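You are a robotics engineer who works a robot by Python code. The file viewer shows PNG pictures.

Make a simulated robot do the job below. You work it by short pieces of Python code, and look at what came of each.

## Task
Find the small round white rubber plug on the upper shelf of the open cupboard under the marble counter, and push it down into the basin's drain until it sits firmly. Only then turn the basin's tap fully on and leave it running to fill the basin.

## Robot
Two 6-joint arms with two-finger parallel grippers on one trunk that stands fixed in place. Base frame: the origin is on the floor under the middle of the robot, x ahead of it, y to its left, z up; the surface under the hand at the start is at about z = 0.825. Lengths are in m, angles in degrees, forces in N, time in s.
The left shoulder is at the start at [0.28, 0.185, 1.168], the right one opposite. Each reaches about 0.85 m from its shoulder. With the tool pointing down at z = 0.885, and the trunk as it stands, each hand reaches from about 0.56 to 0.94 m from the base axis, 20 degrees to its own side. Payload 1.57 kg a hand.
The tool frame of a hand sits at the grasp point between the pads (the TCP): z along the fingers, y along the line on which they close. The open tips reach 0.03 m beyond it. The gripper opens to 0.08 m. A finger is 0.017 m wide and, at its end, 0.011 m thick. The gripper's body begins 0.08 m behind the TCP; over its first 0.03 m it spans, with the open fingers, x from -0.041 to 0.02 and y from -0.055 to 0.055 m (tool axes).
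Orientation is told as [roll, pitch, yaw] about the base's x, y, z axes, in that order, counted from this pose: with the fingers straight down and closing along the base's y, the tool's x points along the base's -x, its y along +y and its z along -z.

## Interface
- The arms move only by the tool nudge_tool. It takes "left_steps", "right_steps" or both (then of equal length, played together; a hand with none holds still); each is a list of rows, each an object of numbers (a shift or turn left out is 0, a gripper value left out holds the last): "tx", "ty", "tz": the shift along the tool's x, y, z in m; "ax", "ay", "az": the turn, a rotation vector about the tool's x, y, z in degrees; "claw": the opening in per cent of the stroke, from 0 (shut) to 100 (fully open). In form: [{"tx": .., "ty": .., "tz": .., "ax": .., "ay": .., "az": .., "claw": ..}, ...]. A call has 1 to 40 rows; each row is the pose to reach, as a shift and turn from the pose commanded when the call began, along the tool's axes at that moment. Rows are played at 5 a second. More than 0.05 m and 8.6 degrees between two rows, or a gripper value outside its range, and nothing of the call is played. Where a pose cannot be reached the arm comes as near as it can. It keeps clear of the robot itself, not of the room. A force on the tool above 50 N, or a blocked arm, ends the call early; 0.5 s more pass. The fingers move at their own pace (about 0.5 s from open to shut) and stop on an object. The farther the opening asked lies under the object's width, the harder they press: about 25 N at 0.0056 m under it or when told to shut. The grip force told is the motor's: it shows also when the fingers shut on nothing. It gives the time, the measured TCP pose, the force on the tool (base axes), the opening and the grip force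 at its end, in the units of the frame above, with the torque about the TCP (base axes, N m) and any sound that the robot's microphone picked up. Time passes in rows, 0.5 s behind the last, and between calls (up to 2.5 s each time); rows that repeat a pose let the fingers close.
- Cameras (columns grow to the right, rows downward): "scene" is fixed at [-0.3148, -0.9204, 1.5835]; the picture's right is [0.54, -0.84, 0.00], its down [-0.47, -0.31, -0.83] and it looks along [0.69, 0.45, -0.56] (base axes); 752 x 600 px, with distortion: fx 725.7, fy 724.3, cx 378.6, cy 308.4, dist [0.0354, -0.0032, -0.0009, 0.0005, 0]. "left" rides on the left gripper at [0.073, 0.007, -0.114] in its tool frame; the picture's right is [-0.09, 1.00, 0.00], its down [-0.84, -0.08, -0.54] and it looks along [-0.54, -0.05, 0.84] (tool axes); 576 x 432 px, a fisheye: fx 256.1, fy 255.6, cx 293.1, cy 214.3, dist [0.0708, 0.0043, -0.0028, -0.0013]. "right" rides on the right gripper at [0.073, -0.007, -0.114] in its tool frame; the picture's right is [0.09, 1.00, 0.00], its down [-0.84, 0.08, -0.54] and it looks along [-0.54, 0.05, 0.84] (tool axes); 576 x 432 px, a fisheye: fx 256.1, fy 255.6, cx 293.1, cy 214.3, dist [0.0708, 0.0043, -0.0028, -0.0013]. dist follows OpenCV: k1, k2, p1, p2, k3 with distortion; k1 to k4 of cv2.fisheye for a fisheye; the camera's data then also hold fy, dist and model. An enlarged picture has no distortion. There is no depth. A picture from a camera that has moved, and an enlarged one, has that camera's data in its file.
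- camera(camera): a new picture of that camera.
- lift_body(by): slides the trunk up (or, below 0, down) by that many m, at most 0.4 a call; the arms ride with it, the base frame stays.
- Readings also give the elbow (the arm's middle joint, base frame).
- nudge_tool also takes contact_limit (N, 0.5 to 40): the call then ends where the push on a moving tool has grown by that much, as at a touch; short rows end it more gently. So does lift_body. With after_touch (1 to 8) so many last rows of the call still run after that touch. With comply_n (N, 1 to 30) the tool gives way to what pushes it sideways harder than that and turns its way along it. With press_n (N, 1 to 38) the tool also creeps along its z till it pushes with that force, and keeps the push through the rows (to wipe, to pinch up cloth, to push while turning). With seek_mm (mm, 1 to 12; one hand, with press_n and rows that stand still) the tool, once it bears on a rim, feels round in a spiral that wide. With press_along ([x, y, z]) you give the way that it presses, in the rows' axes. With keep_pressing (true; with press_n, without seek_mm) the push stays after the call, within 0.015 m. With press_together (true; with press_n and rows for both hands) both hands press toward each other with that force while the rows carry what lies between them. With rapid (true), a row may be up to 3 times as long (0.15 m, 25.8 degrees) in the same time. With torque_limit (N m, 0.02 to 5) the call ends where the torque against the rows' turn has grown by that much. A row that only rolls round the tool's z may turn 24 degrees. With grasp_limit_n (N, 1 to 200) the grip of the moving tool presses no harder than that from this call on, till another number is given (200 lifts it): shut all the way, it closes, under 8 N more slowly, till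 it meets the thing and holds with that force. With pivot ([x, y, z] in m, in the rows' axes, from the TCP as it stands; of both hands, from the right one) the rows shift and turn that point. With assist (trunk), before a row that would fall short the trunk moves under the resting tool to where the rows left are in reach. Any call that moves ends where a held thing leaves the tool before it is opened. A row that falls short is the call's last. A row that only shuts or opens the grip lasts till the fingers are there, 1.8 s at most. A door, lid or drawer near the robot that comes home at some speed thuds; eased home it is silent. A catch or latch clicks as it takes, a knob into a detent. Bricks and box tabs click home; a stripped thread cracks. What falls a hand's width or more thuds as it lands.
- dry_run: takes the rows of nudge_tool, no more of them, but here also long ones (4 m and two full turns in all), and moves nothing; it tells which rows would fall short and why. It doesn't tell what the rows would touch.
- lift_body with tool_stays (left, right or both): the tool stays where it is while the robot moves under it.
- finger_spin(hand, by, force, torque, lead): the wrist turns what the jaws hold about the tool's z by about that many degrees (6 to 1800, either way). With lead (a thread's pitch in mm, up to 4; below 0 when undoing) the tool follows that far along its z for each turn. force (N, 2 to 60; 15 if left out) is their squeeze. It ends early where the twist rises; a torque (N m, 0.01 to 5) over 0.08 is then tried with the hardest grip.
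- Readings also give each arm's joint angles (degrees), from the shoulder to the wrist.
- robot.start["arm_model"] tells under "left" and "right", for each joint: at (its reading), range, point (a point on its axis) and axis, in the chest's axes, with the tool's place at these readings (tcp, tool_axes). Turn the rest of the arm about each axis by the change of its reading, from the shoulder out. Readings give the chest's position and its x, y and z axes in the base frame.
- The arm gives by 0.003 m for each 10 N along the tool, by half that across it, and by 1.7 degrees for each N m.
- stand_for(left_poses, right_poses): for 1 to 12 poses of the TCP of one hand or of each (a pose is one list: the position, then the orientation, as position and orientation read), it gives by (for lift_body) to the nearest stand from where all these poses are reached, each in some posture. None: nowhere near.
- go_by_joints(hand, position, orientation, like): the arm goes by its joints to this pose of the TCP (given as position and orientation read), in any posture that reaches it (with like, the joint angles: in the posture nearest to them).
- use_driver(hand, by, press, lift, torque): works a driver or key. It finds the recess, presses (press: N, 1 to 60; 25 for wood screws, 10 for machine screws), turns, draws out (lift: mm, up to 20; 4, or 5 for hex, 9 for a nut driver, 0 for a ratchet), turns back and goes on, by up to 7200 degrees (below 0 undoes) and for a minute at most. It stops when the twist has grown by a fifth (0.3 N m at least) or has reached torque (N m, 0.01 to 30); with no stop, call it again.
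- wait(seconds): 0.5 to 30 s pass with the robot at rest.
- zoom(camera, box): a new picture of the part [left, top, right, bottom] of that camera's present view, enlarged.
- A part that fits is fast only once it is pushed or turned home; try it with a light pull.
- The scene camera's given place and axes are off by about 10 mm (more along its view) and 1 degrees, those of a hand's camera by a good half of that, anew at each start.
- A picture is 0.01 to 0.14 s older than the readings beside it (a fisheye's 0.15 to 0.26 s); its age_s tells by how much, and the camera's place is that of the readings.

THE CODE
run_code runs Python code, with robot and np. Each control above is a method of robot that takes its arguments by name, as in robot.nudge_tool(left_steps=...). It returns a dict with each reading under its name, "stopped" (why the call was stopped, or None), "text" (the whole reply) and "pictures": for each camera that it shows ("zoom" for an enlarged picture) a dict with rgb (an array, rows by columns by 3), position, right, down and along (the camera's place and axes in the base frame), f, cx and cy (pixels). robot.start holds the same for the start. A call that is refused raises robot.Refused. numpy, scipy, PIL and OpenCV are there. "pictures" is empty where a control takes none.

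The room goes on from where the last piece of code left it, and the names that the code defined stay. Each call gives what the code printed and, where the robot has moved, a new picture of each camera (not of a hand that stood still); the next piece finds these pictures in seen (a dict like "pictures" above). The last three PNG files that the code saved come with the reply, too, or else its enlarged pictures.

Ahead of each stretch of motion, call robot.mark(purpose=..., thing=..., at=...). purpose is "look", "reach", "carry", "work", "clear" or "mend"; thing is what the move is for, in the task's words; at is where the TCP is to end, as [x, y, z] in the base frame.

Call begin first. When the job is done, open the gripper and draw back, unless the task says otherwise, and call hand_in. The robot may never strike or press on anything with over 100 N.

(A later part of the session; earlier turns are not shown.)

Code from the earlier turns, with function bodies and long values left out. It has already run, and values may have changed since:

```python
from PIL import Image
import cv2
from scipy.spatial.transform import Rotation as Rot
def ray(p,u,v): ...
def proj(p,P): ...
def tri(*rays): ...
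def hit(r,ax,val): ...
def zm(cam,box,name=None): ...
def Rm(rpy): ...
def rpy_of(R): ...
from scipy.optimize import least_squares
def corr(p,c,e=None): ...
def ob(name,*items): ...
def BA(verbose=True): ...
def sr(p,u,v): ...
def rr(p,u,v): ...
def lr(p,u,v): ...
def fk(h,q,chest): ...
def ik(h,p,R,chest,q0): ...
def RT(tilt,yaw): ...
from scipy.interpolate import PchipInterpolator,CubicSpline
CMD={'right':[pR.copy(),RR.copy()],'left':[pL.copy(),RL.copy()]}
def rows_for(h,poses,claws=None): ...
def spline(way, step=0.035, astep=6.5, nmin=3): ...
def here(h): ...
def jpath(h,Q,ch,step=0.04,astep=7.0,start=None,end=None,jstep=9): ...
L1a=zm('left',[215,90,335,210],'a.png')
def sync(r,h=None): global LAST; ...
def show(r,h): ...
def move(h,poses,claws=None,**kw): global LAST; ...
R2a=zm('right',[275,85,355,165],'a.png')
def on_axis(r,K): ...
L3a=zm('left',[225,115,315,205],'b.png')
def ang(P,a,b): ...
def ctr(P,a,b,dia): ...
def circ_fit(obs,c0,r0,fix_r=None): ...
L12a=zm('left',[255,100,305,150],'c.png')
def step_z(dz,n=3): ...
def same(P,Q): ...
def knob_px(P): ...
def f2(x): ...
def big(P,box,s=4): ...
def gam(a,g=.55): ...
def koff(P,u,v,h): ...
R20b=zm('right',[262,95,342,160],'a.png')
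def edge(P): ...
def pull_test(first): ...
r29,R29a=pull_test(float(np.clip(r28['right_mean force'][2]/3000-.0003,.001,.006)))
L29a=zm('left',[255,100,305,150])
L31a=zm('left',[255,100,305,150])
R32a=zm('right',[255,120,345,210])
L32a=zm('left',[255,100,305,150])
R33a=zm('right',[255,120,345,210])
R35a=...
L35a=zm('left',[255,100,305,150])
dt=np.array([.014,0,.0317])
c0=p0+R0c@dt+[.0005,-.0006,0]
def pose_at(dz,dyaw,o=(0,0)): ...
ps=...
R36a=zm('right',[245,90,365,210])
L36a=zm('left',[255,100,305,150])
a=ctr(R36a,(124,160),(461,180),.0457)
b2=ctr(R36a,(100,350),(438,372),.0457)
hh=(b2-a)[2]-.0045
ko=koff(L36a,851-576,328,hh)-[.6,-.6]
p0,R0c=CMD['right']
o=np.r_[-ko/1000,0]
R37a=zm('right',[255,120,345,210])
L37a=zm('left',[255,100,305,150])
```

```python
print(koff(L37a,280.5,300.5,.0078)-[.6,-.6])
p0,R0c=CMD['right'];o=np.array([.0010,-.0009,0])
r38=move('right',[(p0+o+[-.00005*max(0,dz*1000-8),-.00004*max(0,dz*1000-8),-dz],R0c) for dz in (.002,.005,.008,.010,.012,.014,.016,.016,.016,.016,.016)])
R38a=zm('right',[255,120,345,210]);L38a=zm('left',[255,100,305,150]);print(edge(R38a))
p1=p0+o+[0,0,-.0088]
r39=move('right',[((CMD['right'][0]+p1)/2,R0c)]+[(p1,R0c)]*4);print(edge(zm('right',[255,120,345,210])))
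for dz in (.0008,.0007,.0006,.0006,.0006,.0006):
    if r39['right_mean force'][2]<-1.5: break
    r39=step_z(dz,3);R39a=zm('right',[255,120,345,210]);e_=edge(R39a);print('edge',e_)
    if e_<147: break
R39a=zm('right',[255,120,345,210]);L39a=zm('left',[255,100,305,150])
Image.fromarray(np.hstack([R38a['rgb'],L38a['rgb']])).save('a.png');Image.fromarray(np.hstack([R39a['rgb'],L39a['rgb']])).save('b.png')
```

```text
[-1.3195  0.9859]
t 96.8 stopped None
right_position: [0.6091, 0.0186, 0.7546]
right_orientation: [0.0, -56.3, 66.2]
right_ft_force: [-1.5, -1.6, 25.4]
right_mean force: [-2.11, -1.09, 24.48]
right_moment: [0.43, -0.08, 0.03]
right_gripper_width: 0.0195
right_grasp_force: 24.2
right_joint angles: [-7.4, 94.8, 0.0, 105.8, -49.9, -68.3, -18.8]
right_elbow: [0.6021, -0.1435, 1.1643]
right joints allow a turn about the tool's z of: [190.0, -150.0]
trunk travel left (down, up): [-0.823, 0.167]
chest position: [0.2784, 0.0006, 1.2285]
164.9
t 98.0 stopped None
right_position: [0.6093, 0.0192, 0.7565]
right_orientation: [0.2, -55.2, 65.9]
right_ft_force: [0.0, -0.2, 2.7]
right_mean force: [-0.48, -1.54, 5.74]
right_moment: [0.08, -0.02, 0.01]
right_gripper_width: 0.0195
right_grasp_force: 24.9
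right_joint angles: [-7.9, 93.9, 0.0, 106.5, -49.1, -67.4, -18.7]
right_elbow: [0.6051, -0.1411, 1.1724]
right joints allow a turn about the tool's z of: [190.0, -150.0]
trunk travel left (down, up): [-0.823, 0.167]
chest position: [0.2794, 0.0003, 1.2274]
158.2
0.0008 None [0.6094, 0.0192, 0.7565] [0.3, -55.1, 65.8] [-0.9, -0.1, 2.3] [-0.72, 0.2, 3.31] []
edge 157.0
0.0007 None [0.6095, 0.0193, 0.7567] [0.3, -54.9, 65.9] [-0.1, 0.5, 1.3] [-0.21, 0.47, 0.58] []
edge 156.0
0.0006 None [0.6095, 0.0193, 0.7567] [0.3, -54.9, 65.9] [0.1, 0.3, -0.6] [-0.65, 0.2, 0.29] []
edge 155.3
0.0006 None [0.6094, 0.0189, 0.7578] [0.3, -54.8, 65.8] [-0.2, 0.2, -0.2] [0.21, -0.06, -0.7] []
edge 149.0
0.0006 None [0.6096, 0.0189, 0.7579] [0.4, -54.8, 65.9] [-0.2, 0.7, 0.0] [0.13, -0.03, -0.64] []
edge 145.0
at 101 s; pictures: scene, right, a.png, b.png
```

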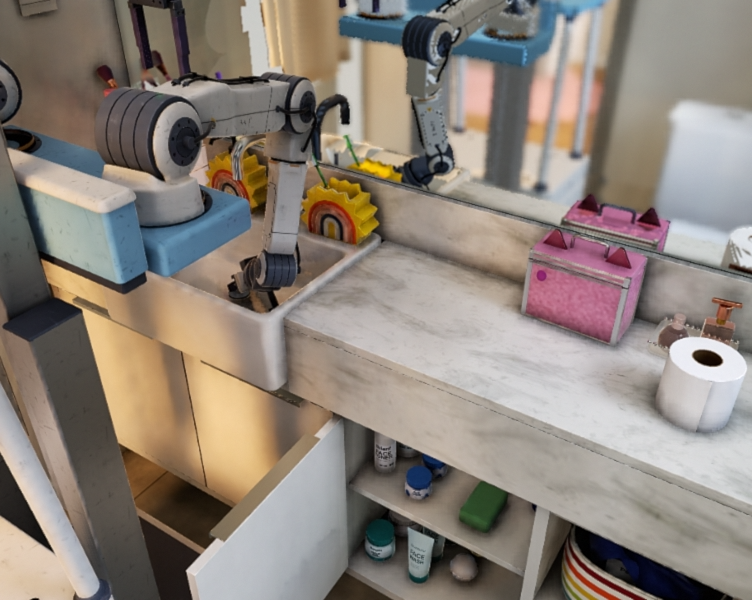

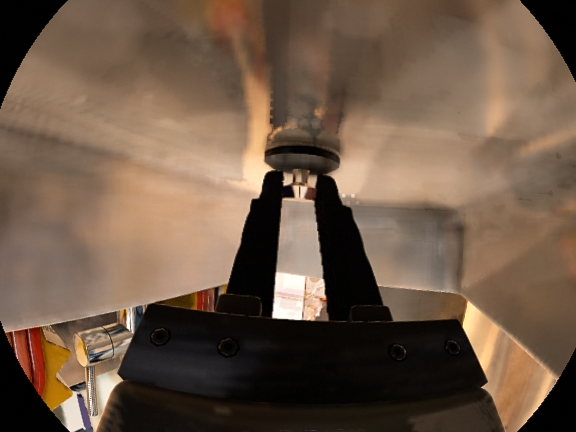

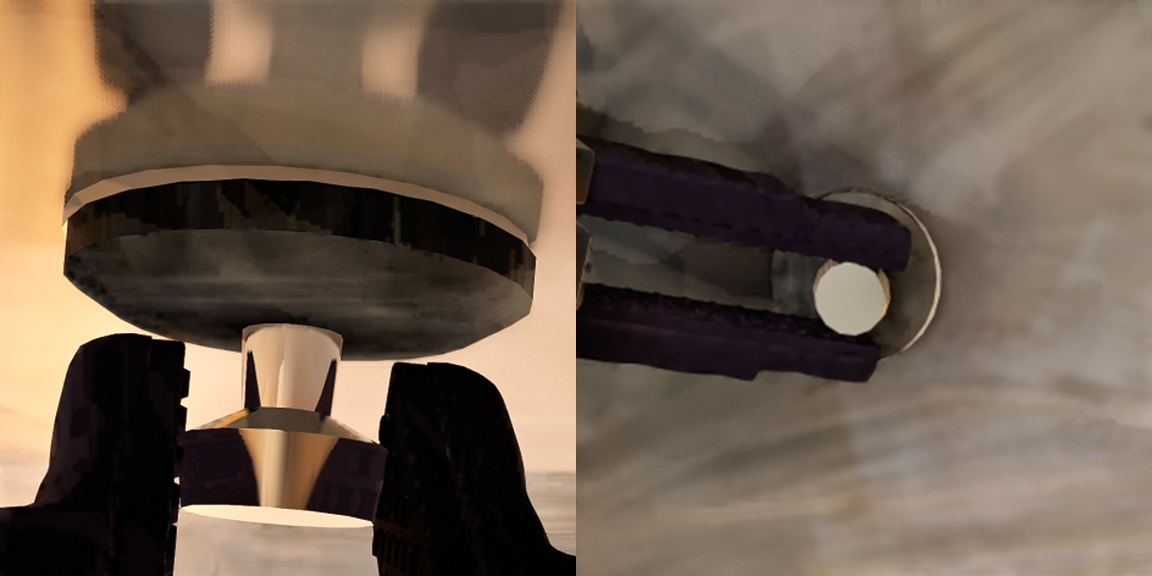

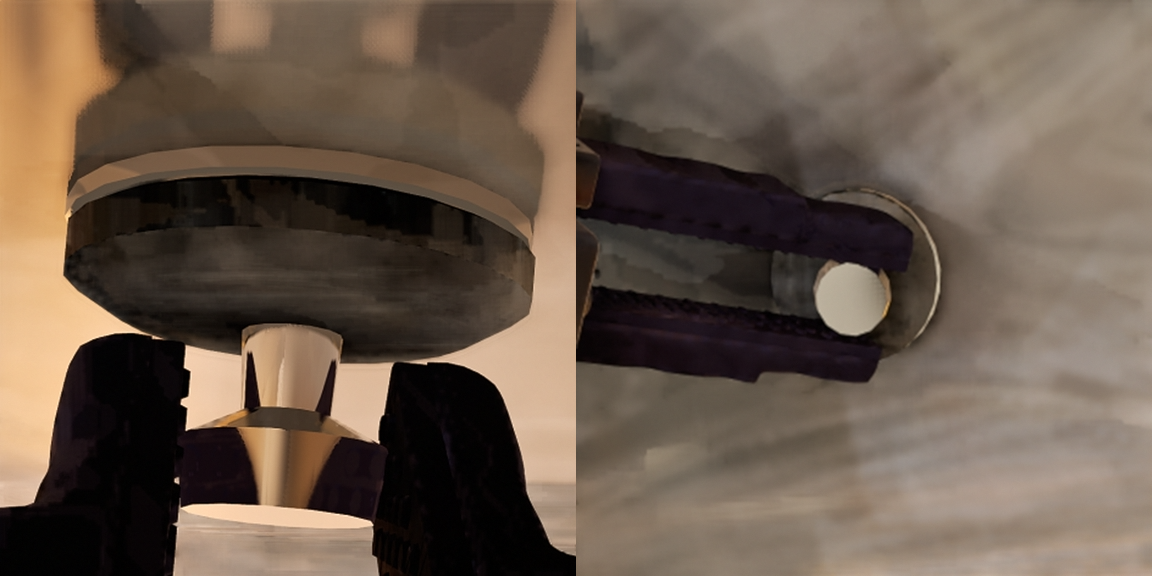

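```python
r40=robot.wait(seconds=3);show(r40,'right');print(r40.get('left_mean force'));print(edge(zm('right',[255,120,345,210])))
```

```text
t 104.4 stopped None
right_position: [0.6095, 0.0189, 0.7578]
right_orientation: [0.4, -54.8, 65.9]
right_ft_force: [0.3, 0.4, -0.5]
right_mean force: [0.0, -0.06, -0.31]
right_moment: [0.01, -0.01, -0.02]
right_gripper_width: 0.0195
right_grasp_force: 24.1
right_joint angles: [-8.0, 93.6, 0.0, 106.8, -49.0, -67.1, -18.6]
right_elbow: [0.605, -0.139, 1.1698]
trunk travel left (down, up): [-0.823, 0.167]
chest position: [0.2795, 0.0003, 1.2274]
[0.06, -0.2, 0.05]
145.7
at 104 s; pictures: scene, 221_zoom.png
```

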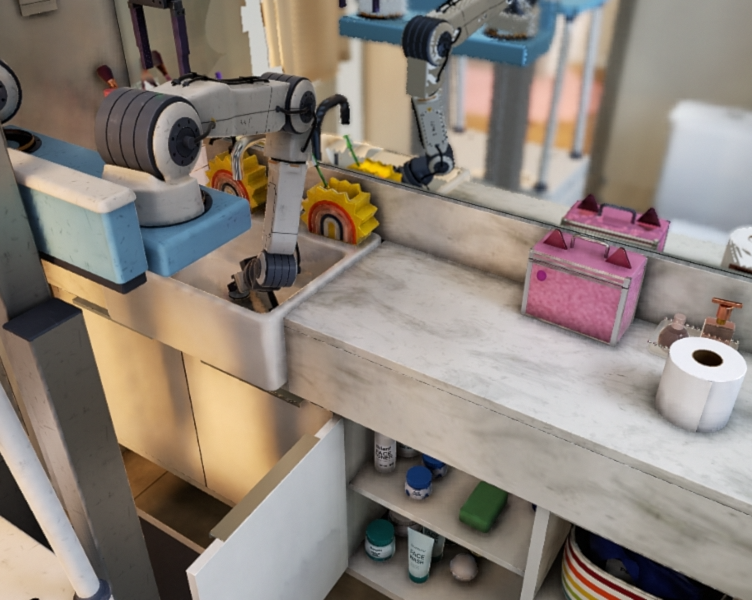

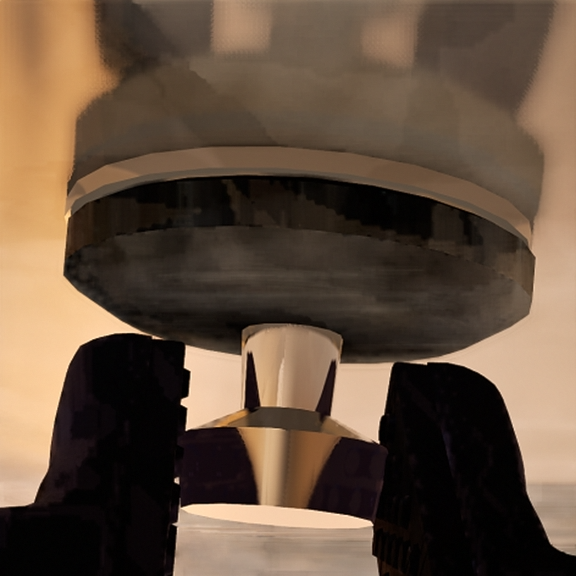

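```python
from scipy.ndimage import map_coordinates,gaussian_filter
def avg(cam,box,n=6):
    Ps=[zm(cam,box) for i in range(n)];P=dict(Ps[0]);P['rgb']=np.mean([p['rgb'] for p in Ps],0).astype(np.uint8);return P
LA=avg('left',[255,100,305,150]);RA=avg('right',[255,120,345,210])
def outline(P,cam,c,r0,dr,sign,angs=np.arange(0,360,1.)):
    Pc=corr(P,cam);g=gaussian_filter(P['rgb'].astype(float).mean(2),.8);rs=np.linspace(r0-dr,r0+dr,81);out=[]
    for a in np.radians(angs):
        uv=np.array([proj(Pc,c+[r*np.cos(a),r*np.sin(a),0]) for r in rs[[0,-1]]]);U=np.linspace(uv[0],uv[1],81)
        d=sign*np.gradient(map_coordinates(g,[U[:,1],U[:,0]],order=3));out.append(rs[np.argmax(d)])
    return np.array(out)
def harm(rad,angs,Ns=range(8,34)):
    a=np.radians(angs);B=[np.ones_like(a)]+[f(k*a) for k in (1,2,3) for f in (np.cos,np.sin)]
    res=[]
    for N in Ns:
        x=np.linalg.lstsq(np.array(B+[np.cos(N*a),np.sin(N*a)]).T,rad,rcond=None)[0]
        res.append((round(np.hypot(*x[-2:])*1000,3),N,round(np.degrees(np.arctan2(x[-1],x[-2]))/N,1)))
    return sorted(res)[::-1][:3]
angs=np.arange(0,360,1.)
for nm,P,uv in [('now',LA,(274.5,300)),('32',L32a,(278,299)),('29',L29a,(278,300)),('12',L12a,(279.5,302))]:
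    c=hit(lr(P,*uv),2,.748);print(nm,harm(outline(P,'left',c,.0094,.0012,-1),angs))
for P,uv in [(L3a,(304,317.5)),(L1a,(291,306))]:
    c=hit(lr(P,*uv),2,.72);print('ring inner',harm(outline(P,'left',c,.0172,.0008,1),angs),'dark',harm(outline(P,'left',c,.0141,.0009,1),angs))
def topview(P,cam,c,half=.028,s=16):
    Pc=corr(P,cam);src=np.float32([proj(Pc,c+[x,y,0]) for x,y in [(-half,half),(half,half),(half,-half),(-half,-half)]]);n=int(2*half*1000*s)
    return cv2.warpPerspective(P['rgb'],cv2.getPerspectiveTransform(src,np.float32([[0,0],[n,0],[n,n],[0,n]])),(n,n),flags=cv2.INTER_CUBIC)
Image.fromarray(gam(topview(R2a,'right',hit(rr(R2a,282,269),2,.4205)),.6)).save('a.png')
Image.fromarray(topview(R20b,'right',np.array([.6157,.0345,.72]))).save('b.png')
Image.fromarray(gam(topview(LA,'left',hit(lr(LA,274.5,300),2,.748),half=.03),.7)).save('c.png')
```

```text
now [(np.float64(0.13), 10, np.float64(-7.7)), (np.float64(0.095), 13, np.float64(-5.7)), (np.float64(0.091), 8, np.float64(13.0))]
32 [(np.float64(0.098), 8, np.float64(-7.5)), (np.float64(0.083), 14, np.float64(-10.4)), (np.float64(0.071), 9, np.float64(10.6))]
29 [(np.float64(0.134), 14, np.float64(-12.1)), (np.float64(0.121), 9, np.float64(4.8)), (np.float64(0.077), 15, np.float64(-0.3))]
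12 [(np.float64(0.086), 15, np.float64(5.1)), (np.float64(0.078), 14, np.float64(-9.1)), (np.float64(0.072), 9, np.float64(13.2))]
ring inner [(np.float64(0.051), 25, np.float64(-0.8)), (np.float64(0.043), 19, np.float64(-2.3)), (np.float64(0.043), 18, np.float64(7.6))] dark [(np.float64(0.043), 20, np.float64(-0.6)), (np.float64(0.043), 19, np.float64(-9.2)), (np.float64(0.022), 21, np.float64(-0.6))]
ring inner [(np.float64(0.022), 25, np.float64(-1.6)), (np.float64(0.017), 23, np.float64(-7.4)), (np.float64(0.012), 9, np.float64(-10.9))] dark [(np.float64(0.037), 19, np.float64(-8.8)), (np.float64(0.03), 20, np.float64(-0.8)), (np.float64(0.025), 21, np.float64(-2.3))]
at 104 s; pictures: a.png, b.png, c.png
```

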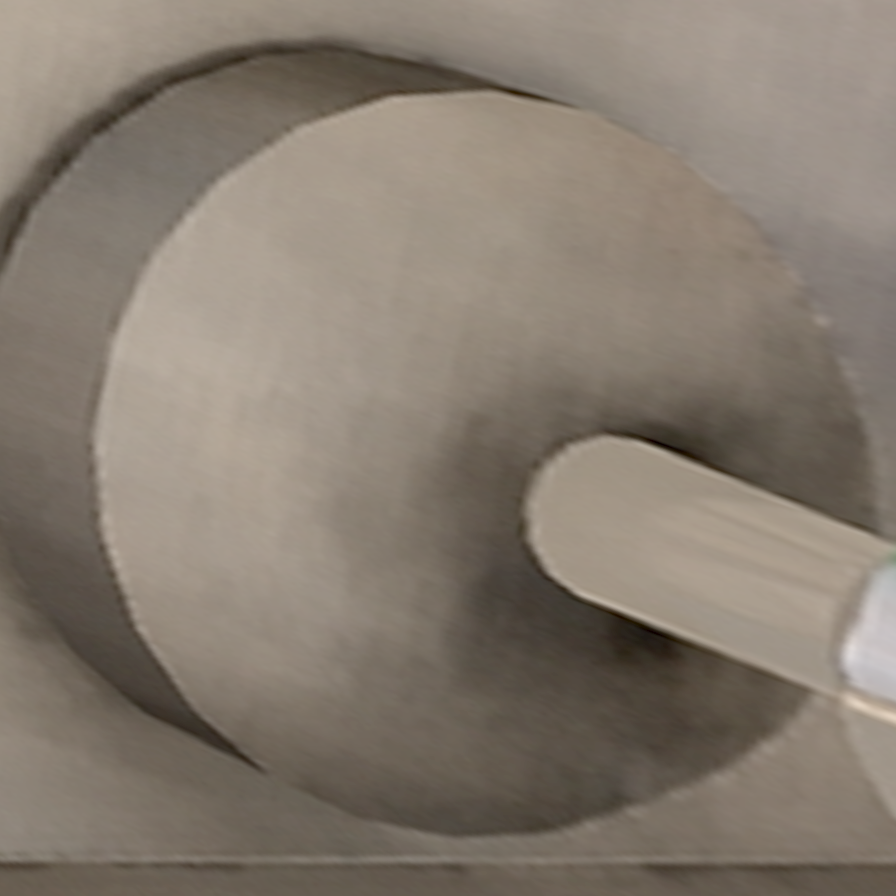

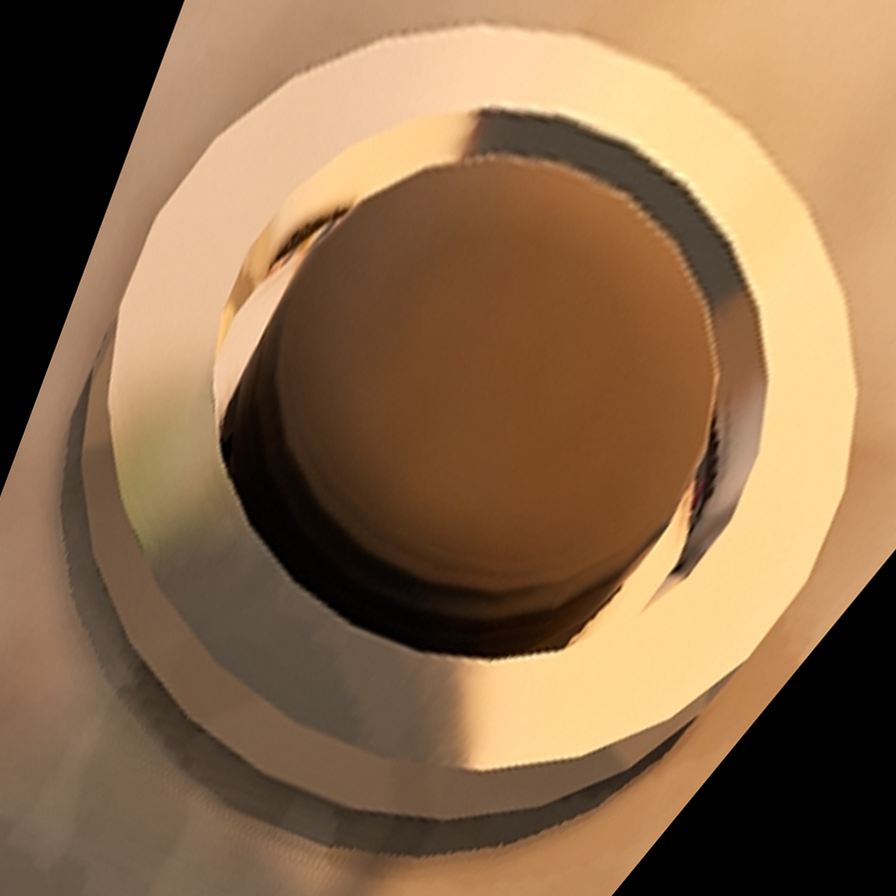

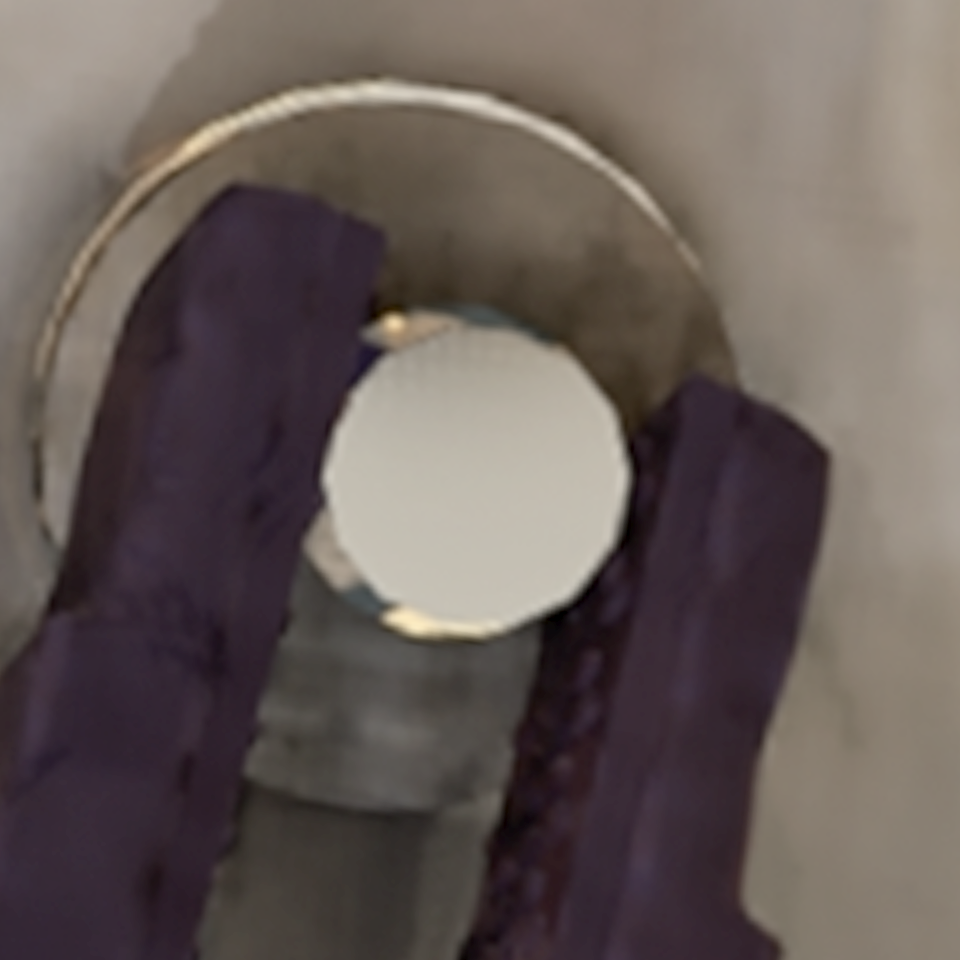

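```python
def trace(P,guide,half=6,sign=0,sg=.9):
    g=P['rgb'].astype(float).mean(2);g=gaussian_filter(g,(sg,.7));G=np.array(guide,float)
    f=PchipInterpolator(G[:,0],G[:,1]);pts=[]
    for u in range(int(G[0,0]),int(G[-1,0])+1):
        v0=int(round(float(f(u))));col=np.gradient(g[:,u]);seg=col[v0-half:v0+half+1];seg=np.abs(seg) if sign==0 else sign*seg
        i=int(np.argmax(seg))
        if 0<i<len(seg)-1 and seg[i]>2:
            pts.append((u,v0-half+i+.5*(seg[i-1]-seg[i+1])/(seg[i-1]-2*seg[i]+seg[i+1])))
    return np.array(pts)
def polyfit(P,pts,N,r,cam='right'):
    Pc=corr(P,cam);Mx=np.array([Pc['right'],Pc['down'],Pc['along']])
    c0=ctr(P,(pts[0,0]-3,pts[0,1]),(pts[-1,0]+3,pts[-1,1]),2*r*1.0)
    c0=Pc['position']+(c0-Pc['position'])/np.linalg.norm(c0-Pc['position'])*.176
    def res(x,ph):
        a=np.radians(ph)+np.arange(N+1)*2*np.pi/N
        V=np.c_[r*np.cos(a),r*np.sin(a),r*(x[3]*np.cos(a)+x[4]*np.sin(a))]+x[:3]
        d=(V-Pc['position'])@Mx.T;U=np.c_[Pc['cx']+Pc['f']*d[:,0]/d[:,2],Pc['cy']+Pc['f']*d[:,1]/d[:,2]]
        e=np.diff(U,axis=0);n=np.c_[e[:,1],-e[:,0]];n/=np.linalg.norm(n,axis=1)[:,None]
        if ((U[:-1].mean(0)-U[0])@n[0])>0:n=-n
        return np.r_[(pts@n.T-(U[:-1]*n).sum(1)).max(1),x[3]*20,x[4]*20]
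    best=[]
    for ph in np.arange(0,360/N,360/N/4):
        s=least_squares(lambda y:res(y[:5],y[5]),np.r_[c0,0,0,ph],x_scale=[.001]*3+[.02,.02,1],loss='soft_l1',f_scale=.3)
        best.append((round(float(np.median(np.abs(s.fun))),3),round(s.cost,1),round(float(s.x[5]%(360/N)),2)))
    return sorted(best,key=lambda b:b[1])[0]
g2=[(68,262),(90,243),(130,231),(180,225),(250,224),(330,229),(400,240),(460,257),(505,278),(526,296)]
for nm,P in (('37',R37a),('35',R35a),('33',R33a)):
    pts=trace(P,g2,6,+1)
    print(nm,len(pts),[(N,polyfit(P,pts,N,.02285)) for N in (23,24,25,26,28)])
im=cv2.resize(gam(R37a['rgb']),None,fx=2,fy=2)
for u,v in trace(R37a,g2,6,+1): im[int(2*v+.5),int(2*u)]=[255,0,0]
gk=[(186,510),(200,505),(230,502),(270,503),(310,506),(345,512),(368,519)]
for u,v in trace(R37a,gk,5,+1): im[int(2*v+.5),int(2*u)]=[255,0,0]
Image.fromarray(im).save('a.png')
for nm,P in (('37',R37a),('35',R35a),('33',R33a)):
    pts=trace(P,gk,5,+1)
    print(nm,len(pts),[(N,polyfit(P,pts,N,.0095)) for N in (12,13,14,15,16,17)])
```

```text
37 350 [(23, (0.184, np.float64(30.3), 13.84)), (24, (0.166, np.float64(30.8), 9.29)), (25, (0.207, np.float64(33.3), 5.23)), (26, (0.222, np.float64(34.6), 1.3)), (28, (0.267, np.float64(35.2), 7.01))]
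35 390 [(23, (0.142, np.float64(33.7), 3.46)), (24, (0.13, np.float64(32.1), 13.27)), (25, (0.146, np.float64(32.0), 8.12)), (26, (0.163, np.float64(33.1), 3.57)), (28, (0.233, np.float64(38.4), 6.05))]
33 367 [(23, (0.124, np.float64(22.1), 3.11)), (24, (0.108, np.float64(21.0), 12.96)), (25, (0.132, np.float64(21.3), 7.64)), (26, (0.17, np.float64(22.2), 2.59)), (28, (0.222, np.float64(27.9), 2.58))]
37 177 [(12, (0.087, np.float64(1.7), 20.69)), (13, (0.065, np.float64(1.1), 9.52)), (14, (0.064, np.float64(0.9), 0.44)), (15, (0.067, np.float64(1.0), 16.67)), (16, (0.071, np.float64(1.2), 8.25)), (17, (0.081, np.float64(1.5), 0.89))]
35 177 [(12, (0.063, np.float64(1.3), 9.83)), (13, (0.056, np.float64(0.8), 26.77)), (14, (0.06, np.float64(0.8), 15.26)), (15, (0.071, np.float64(1.0), 3.88)), (16, (0.081, np.float64(1.1), 17.05)), (17, (0.074, np.float64(1.1), 1.14))]
33 177 [(12, (0.07, np.float64(1.3), 9.64)), (13, (0.065, np.float64(0.8), 26.76)), (14, (0.056, np.float64(0.8), 15.45)), (15, (0.069, np.float64(1.0), 5.06)), (16, (0.079, np.float64(1.2), 18.33)), (17, (0.076, np.float64(1.2), 1.22))]
at 104 s; pictures: a.png
```

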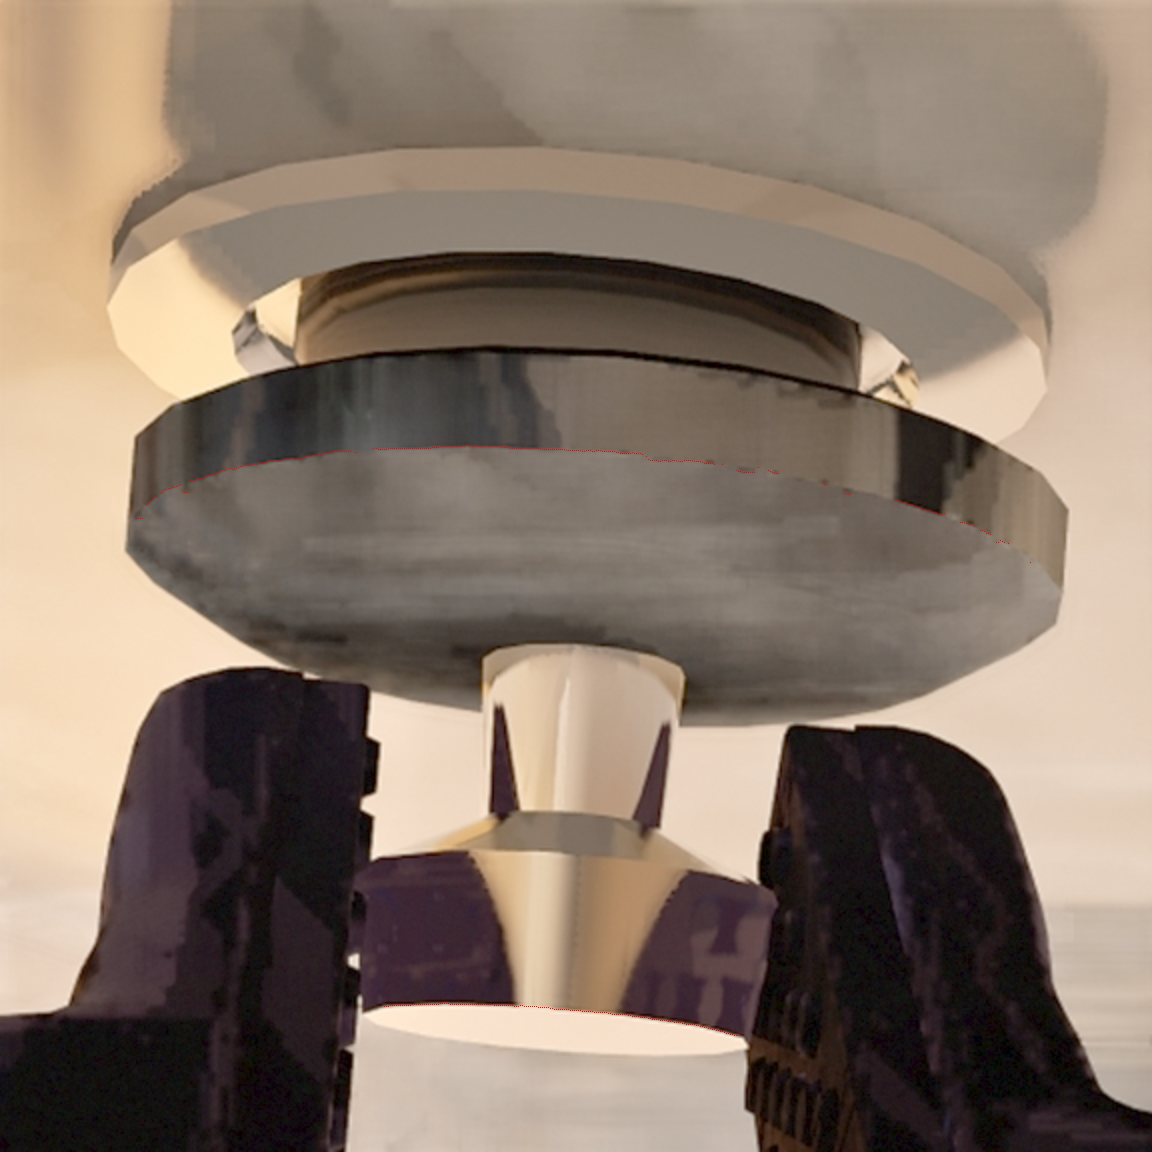

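```python
p0,R0c=CMD['right'];ch=np.array(r40['chest position'])
ht=np.array([.0002,-.0005,.024])
H=p0+[0,.0009,-.001]+R0c@ht;print('head (commanded frame)',H,'measured',np.array(r40['right_position'])+[0,.0009,-.001]+Rm(r40['right_orientation'])@ht)
gt=np.array([0,-.0003,.0235])
def gp(tilt,yaw,dz=0,o=(0,0)):
    R=RT(tilt,yaw);return (H+[o[0],o[1],dz]-R@gt,R)
q=r40['right_joint angles']
for tilt,yaw in [(55,66),(45,72),(35,79),(20,88),(20,70),(20,49),(20,20),(20,0),(20,-20),(20,-41),(20,-65),(20,-90)]:
    p,R=gp(tilt,yaw);q,e=ik('right',p,R,ch,q);pts=fk('right',q,ch)[2]
    print(tilt,yaw,np.round(q),round(e,3),'cam',p+R@[.08,-.007,-.132],'wr',pts[5],'j5',pts[4],'el',pts[3])
```

```text
head (commanded frame) [0.6184 0.0359 0.7471] measured [0.6178 0.0375 0.7428]
55 66 [ -8.  93.   0. 107. -49. -67. -19.] 0.0 cam [ 0.5541 -0.1251  0.7707] wr [ 0.5353 -0.15    0.8895] j5 [ 0.6036 -0.1407  1.0753] el [ 0.6028 -0.1408  1.1751]
45 72 [-11.  86.   0. 109. -51. -53. -16.] 0.0 cam [ 0.5733 -0.1245  0.8005] wr [ 0.5638 -0.1312  0.9227] j5 [ 0.614  -0.1217  1.1142] el [ 0.6039 -0.1236  1.2134]
35 79 [-15.  81.   0. 108. -55. -39. -12.] 0.0 cam [ 0.5955 -0.1172  0.8286] wr [ 0.5909 -0.104   0.9506] j5 [ 0.6195 -0.0966  1.1465] el [ 0.599  -0.1019  1.244 ]
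20 88 [-22.  76.   0. 104. -66. -20.  -0.] 0.0 cam [ 0.6206 -0.0926  0.8658] wr [ 0.6152 -0.0491  0.9806] j5 [ 0.6157 -0.0488  1.1787] el [ 0.5831 -0.062   1.272 ]
20 70 [-24.  76.   0. 109. -38. -23.  -8.] 0.0 cam [ 0.5808 -0.087   0.8658] wr [ 0.5891 -0.0439  0.9806] j5 [ 0.603  -0.0376  1.1781] el [ 0.5773 -0.0492  1.2738]
20 49 [-29.  76.   0. 112. -15. -27.  -6.] 0.0 cam [ 0.5393 -0.0654  0.8658] wr [ 0.5624 -0.0281  0.9806] j5 [ 0.5856 -0.0152  1.1769] el [ 0.5657 -0.0263  1.274 ]
20 20 [-37.  76.   0. 112.  12. -28.   5.] 0.0 cam [ 0.5001 -0.0143  0.8658] wr [0.5384 0.0071 0.9806] j5 [0.5603 0.0233 1.1768] el [0.5424 0.01   1.274 ]
20 0 [-41.  76.   0. 109.  33. -24.   8.] 0.0 cam [0.4901 0.0292 0.8658] wr [0.5334 0.0362 0.9806] j5 [0.5467 0.0478 1.1779] el [0.5263 0.0301 1.2739]
20 -20 [-44.  76.   0. 105.  63. -20.   1.] 0.0 cam [0.4955 0.0735 0.8658] wr [0.5386 0.0653 0.9806] j5 [0.54   0.0666 1.1787] el [0.5151 0.0426 1.2723]
20 -41 [-45.  77.   0.  98. 100. -20. -15.] 0.0 cam [0.5171 0.1151 0.8658] wr [0.5544 0.0919 0.9806] j5 [0.5416 0.0791 1.1779] el [0.5107 0.048  1.2675]
20 -65 [-44.  79.   0.  89. 134. -27. -26.] 0.0 cam [0.5581 0.1494 0.8658] wr [0.5827 0.1131 0.9806] j5 [0.553  0.0839 1.1743] el [0.5142 0.0459 1.2579]
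20 -90 [-42.  81.   0.  81. 154. -35. -24.] 0.0 cam [0.6117 0.1643 0.8658] wr [0.6187 0.121  0.9806] j5 [0.5717 0.0787 1.1683] el [0.5246 0.0362 1.2453]
at 104 s; pictures: none, as the robot has not moved
```

```python
sync(r40)
p0,R0c=CMD['right']
H=p0+[0,.0009,-.001]+R0c@ht
robot.mark(purpose="mend",thing="small round white rubber plug",at=[float(x) for x in gp(20,86)[0]])
p1=p0+[0,.0010,-.0012]
r41=move('right',[(p1,R0c)]*3,[0,0,48])
def ease(n): 
    t=np.arange(1,n+1)/n;return t*t*(3-2*t)
u=ease(11);ps=[gp(54.8+(20-54.8)*a,65.9+(86-65.9)*a,.004*np.sin(np.pi*min(a+.08,1))**.7 if a<.92 else 0) for a in u]
pl0,Rl0=CMD['left'];pl=[(pl0+[0,.15*a,0],Rl0) for a in u]
rows=dict(right_steps=rows_for('right',ps),left_steps=rows_for('left',pl))
print(robot.dry_run(**rows)['text'])
r42=robot.nudge_tool(**rows);print(r42['text']);CMD['right']=list(ps[-1]);CMD['left']=list(pl[-1])
R42a=zm('right',[245,125,355,235]);Lp=robot.camera(camera='left')['pictures']['left'];u_,v_=proj(corr(Lp,'left'),[.6155,.0355,.725]);LB=[int(u_-30),int(v_-30),int(u_+30),int(v_+30)]
L42a=zm('left',LB)
Image.fromarray(np.hstack([R42a['rgb'],L42a['rgb']])).save('a.png')
```

```text
t 105.3 stopped None
right_position: [0.6086, 0.0198, 0.7553]
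right_orientation: [0.4, -55.0, 65.9]
right_ft_force: [0.3, -0.5, 0.3]
right_mean force: [0.09, -0.42, 0.14]
right_moment: [-0.04, -0.03, 0.03]
right_gripper_width: 0.0385
right_grasp_force: 0.1
right_joint angles: [-8.2, 93.8, 0.0, 106.6, -48.8, -67.2, -18.5]
right_elbow: [0.6038, -0.1384, 1.1708]
right joints allow a turn about the tool's z of: [190.0, -150.0]
trunk travel left (down, up): [-0.823, 0.167]
chest position: [0.2795, 0.0003, 1.2274]
every row is in reach
t: 107.9
left_position: [0.5493, 0.2237, 1.2295]
left_orientation: [0.0, 0.0, 0.0]
left_ft_force: [-1.4, 0.2, 0.4]
left_moment: [0.02, -0.03, -0.02]
left_gripper_width: 0.0803
left_grasp_force: 0.1
left_joint angles: [8.1, -6.6, 0.0, 124.1, 0.1, 62.5, -8.1]
left_elbow: [0.2783, 0.1859, 1.5593]
right_position: [0.6162, 0.0292, 0.7655]
right_orientation: [-0.1, -20.2, 85.6]
right_ft_force: [-0.5, -0.8, -0.6]
right_moment: [0.03, -0.01, -0.02]
right_gripper_width: 0.0385
right_grasp_force: 0.1
right_joint angles: [-22.6, 76.8, 0.0, 104.6, -59.2, -20.9, -3.9]
right_elbow: [0.5836, -0.0605, 1.2698]
left joints allow a turn about the tool's z of: [160.0, -180.0]
right joints allow a turn about the tool's z of: [170.0, -170.0]
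trunk travel left (down, up): [-0.823, 0.167]
chest position: [0.2795, 0.0003, 1.2274]
chest axes: [[1.0, 0.0, -0.0001], [0.0, 1.0, 0.0], [0.0001, 0.0, 1.0]]
at 108 s; pictures: scene, right, left, a.png
```

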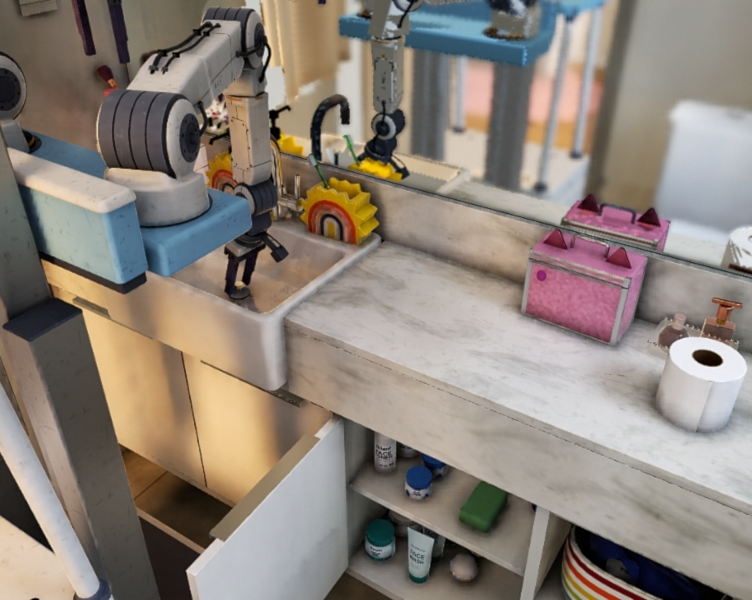

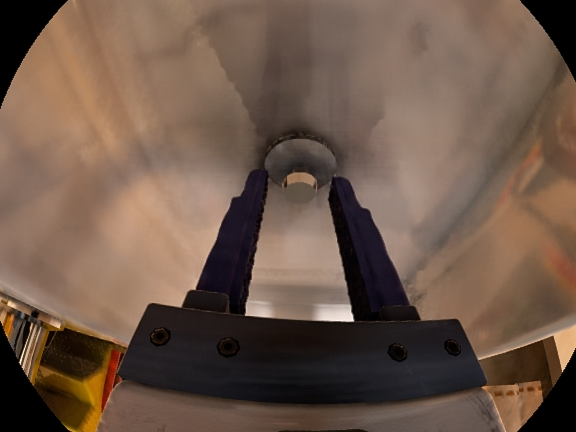

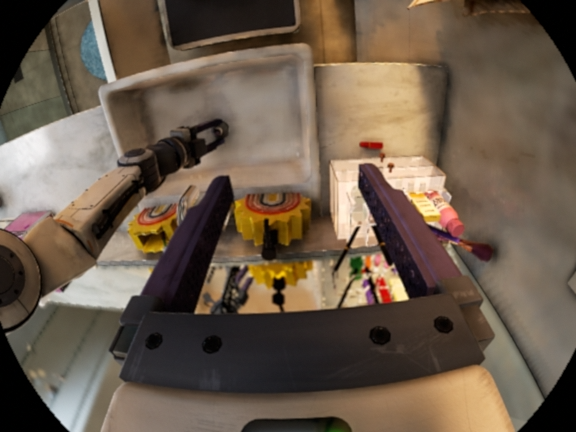

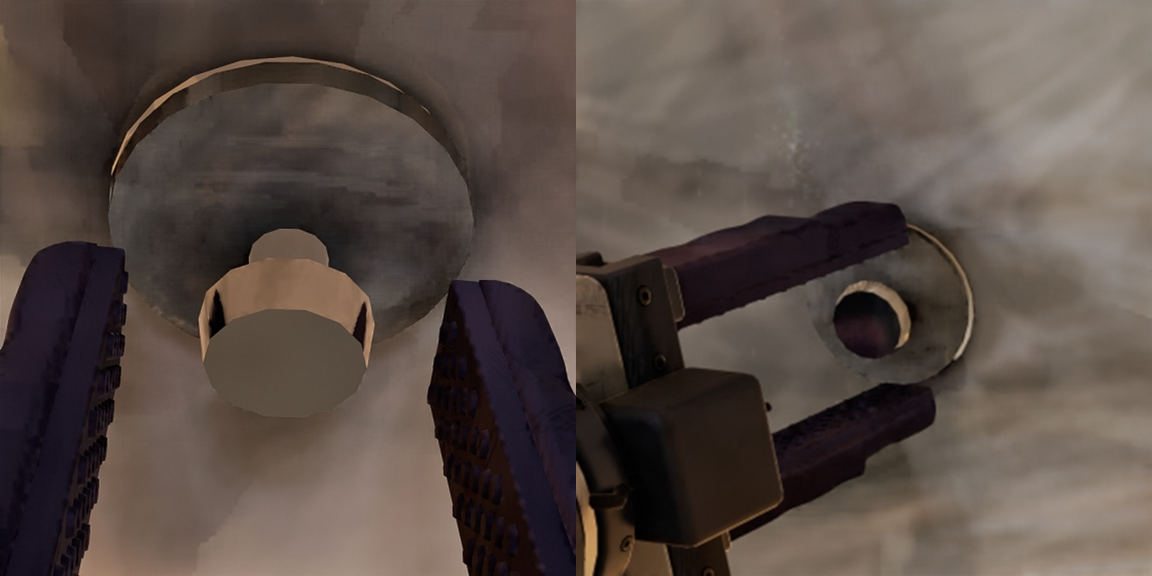

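```python
robot.mark(purpose="work",thing="small round white rubber plug",at=[float(x) for x in gp(20,47)[0]])
RB=[245,115,355,225]
def pics(name=None):
    a=zm('right',RB);b_=zm('left',LB)
    im=np.hstack([a['rgb'],b_['rgb']])
    if name: Image.fromarray(im).save(name)
    return a,b_
r43=move('right',[gp(20,86)]*2,[0,0])
ps=[gp(20,86,.002)]+[gp(20,86-39*a,.003) for a in ease(8)]+[gp(20,47,dz) for dz in (.001,-.001,-.003,-.005,-.007,-.008,-.008,-.008,-.008)]
r44=move('right',ps);P44=pics('a.png')
r45=move('right',[gp(20,47,dz) for dz in (-.004,-.001,0,0,0)])
def pull2(r):
    for dz in (.0006,.0006,.0006,.0006):
        f=r['right_mean force'][2]
        if f<-1.5: break
        r=step_z(dz,3)
        if abs(f)<.8 and abs(r['right_mean force'][2])<.8 and CMD['right'][0][2]>gp(20,0,.0015)[0][2]: break
    return r
r45=pull2(r45);P45=pics('b.png')
```

```text
t 108.7 stopped None
right_position: [0.6165, 0.0294, 0.7655]
right_orientation: [-0.2, -20.3, 86.0]
right_ft_force: [0.4, 0.0, 1.0]
right_mean force: [-0.18, 0.25, 0.19]
right_moment: [0.01, 0.0, 0.01]
right_gripper_width: 0.0194
right_grasp_force: 25.1
right_joint angles: [-22.6, 76.8, 0.0, 104.4, -60.1, -20.9, -3.5]
right_elbow: [0.5836, -0.0605, 1.2698]
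right joints allow a turn about the tool's z of: [170.0, -170.0]
trunk travel left (down, up): [-0.823, 0.167]
chest position: [0.2795, 0.0003, 1.2274]
t 112.4 stopped None
right_position: [0.6115, 0.0328, 0.7652]
right_orientation: [-0.1, -20.6, 46.7]
right_ft_force: [-2.6, -4.2, 23.3]
right_mean force: [-2.65, -3.84, 22.86]
right_moment: [-0.06, 0.0, 0.03]
right_gripper_width: 0.0194
right_grasp_force: 25.0
right_joint angles: [-30.0, 76.8, 0.0, 111.7, -11.9, -28.8, -5.2]
right_elbow: [0.5629, -0.0209, 1.2686]
right joints allow a turn about the tool's z of: [170.0, -160.0]
trunk travel left (down, up): [-0.823, 0.167]
chest position: [0.2789, -0.0008, 1.2277]
t 113.5 stopped None
right_position: [0.6116, 0.0328, 0.7654]
right_orientation: [0.0, -20.6, 46.8]
right_ft_force: [0.3, -0.1, 2.7]
right_mean force: [0.5, 0.04, 2.72]
right_moment: [0.03, -0.12, 0.01]
right_gripper_width: 0.0194
right_grasp_force: 24.6
right_joint angles: [-29.9, 76.7, 0.0, 111.9, -12.2, -28.8, -5.1]
right_elbow: [0.5629, -0.0209, 1.2686]
right joints allow a turn about the tool's z of: [170.0, -160.0]
trunk travel left (down, up): [-0.823, 0.167]
chest position: [0.2798, -0.0008, 1.2284]
0.0006 None [0.611, 0.0324, 0.7655] [0.2, -20.2, 46.8] [-0.3, -0.2, 0.9] [-0.1, 0.46, 0.77] []
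0.0006 None [0.6121, 0.0321, 0.7661] [0.2, -20.2, 46.8] [-0.9, 0.2, -0.8] [0.14, -0.06, -0.18] []
0.0006 None [0.6117, 0.0309, 0.7672] [0.2, -20.2, 46.8] [0.1, 0.6, -0.6] [-0.25, -0.11, -0.2] []
at 116 s; pictures: scene, right, a.png, b.png
```

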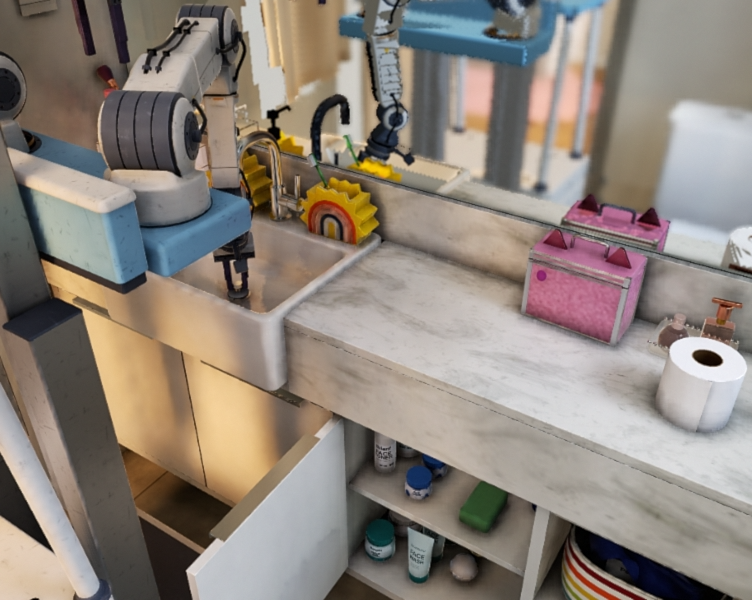

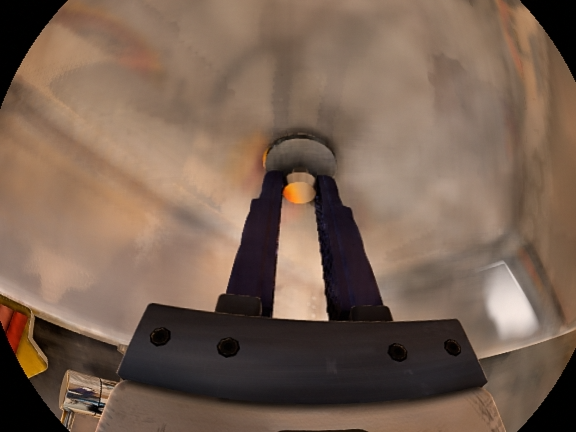

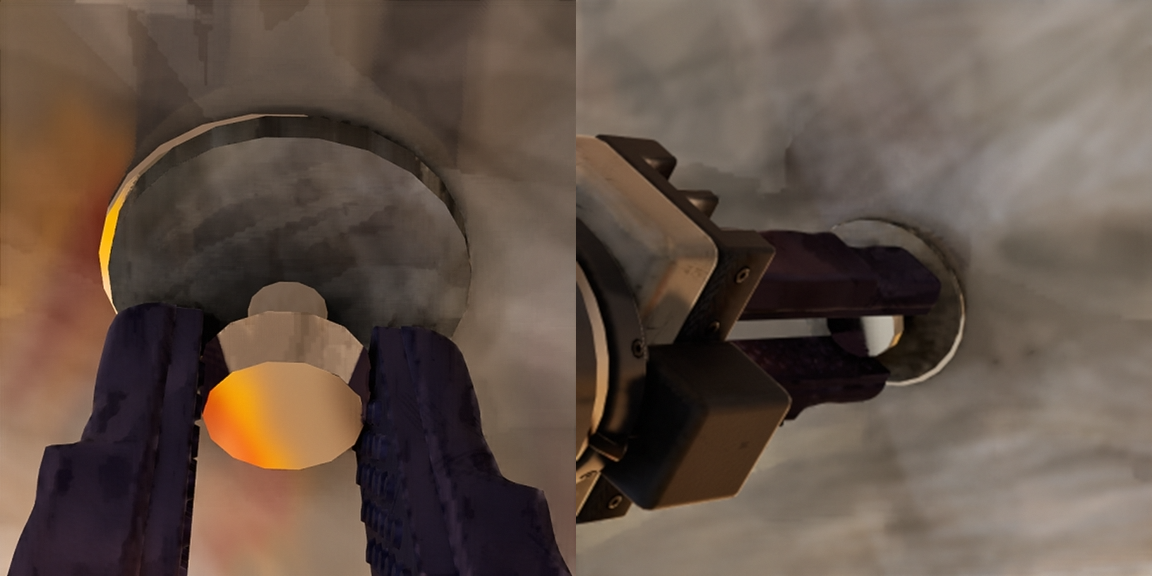

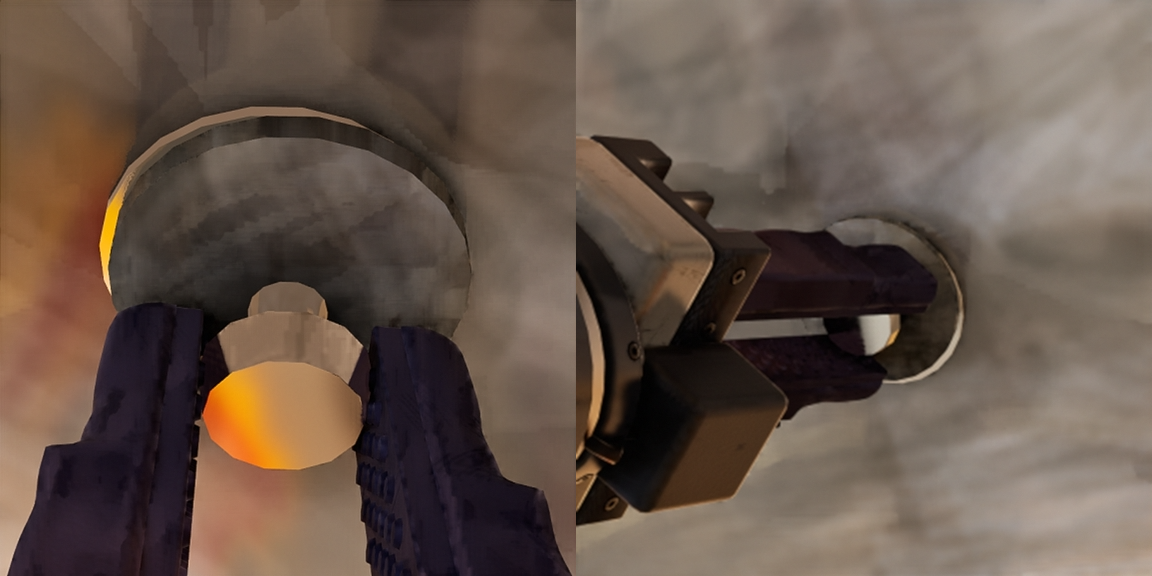

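```python
o=(.0019,-.0005)
r46=move('right',[gp(20,47,dz,o) for dz in (.0018,0,-.003,-.006,-.008,-.008,-.008)]);P46=pics('a.png')
r47=move('right',[gp(20,47-45*a,-.007,o) for a in ease(10)],torque_limit=0.5);P47=pics('b.png')
```

```text
t 117.1 stopped None
right_position: [0.6129, 0.0319, 0.7648]
right_orientation: [0.0, -20.6, 46.9]
right_ft_force: [-3.0, -2.0, 22.8]
right_mean force: [-3.3, -1.87, 22.65]
right_moment: [-0.03, 0.03, 0.02]
right_gripper_width: 0.0194
right_grasp_force: 25.3
right_joint angles: [-29.6, 76.8, 0.0, 111.5, -12.6, -28.6, -5.1]
right_elbow: [0.5663, -0.0231, 1.2692]
right joints allow a turn about the tool's z of: [170.0, -160.0]
trunk travel left (down, up): [-0.823, 0.167]
chest position: [0.2803, 0.0001, 1.2293]
t 119.5 stopped None
right_position: [0.6119, 0.037, 0.764]
right_orientation: [0.2, -20.5, 2.3]
right_ft_force: [0.7, -0.5, 15.5]
right_moment: [-0.09, -0.09, 0.16]
right_gripper_width: 0.0194
right_grasp_force: 24.5
right_joint angles: [-40.9, 76.9, 0.0, 108.7, 30.7, -25.0, 8.5]
right_elbow: [0.5287, 0.031, 1.2702]
right joints allow a turn about the tool's z of: [160.0, -180.0]
trunk travel left (down, up): [-0.823, 0.167]
chest position: [0.2806, 0.0002, 1.2291]
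at 119 s; pictures: scene, right, a.png, b.png
```

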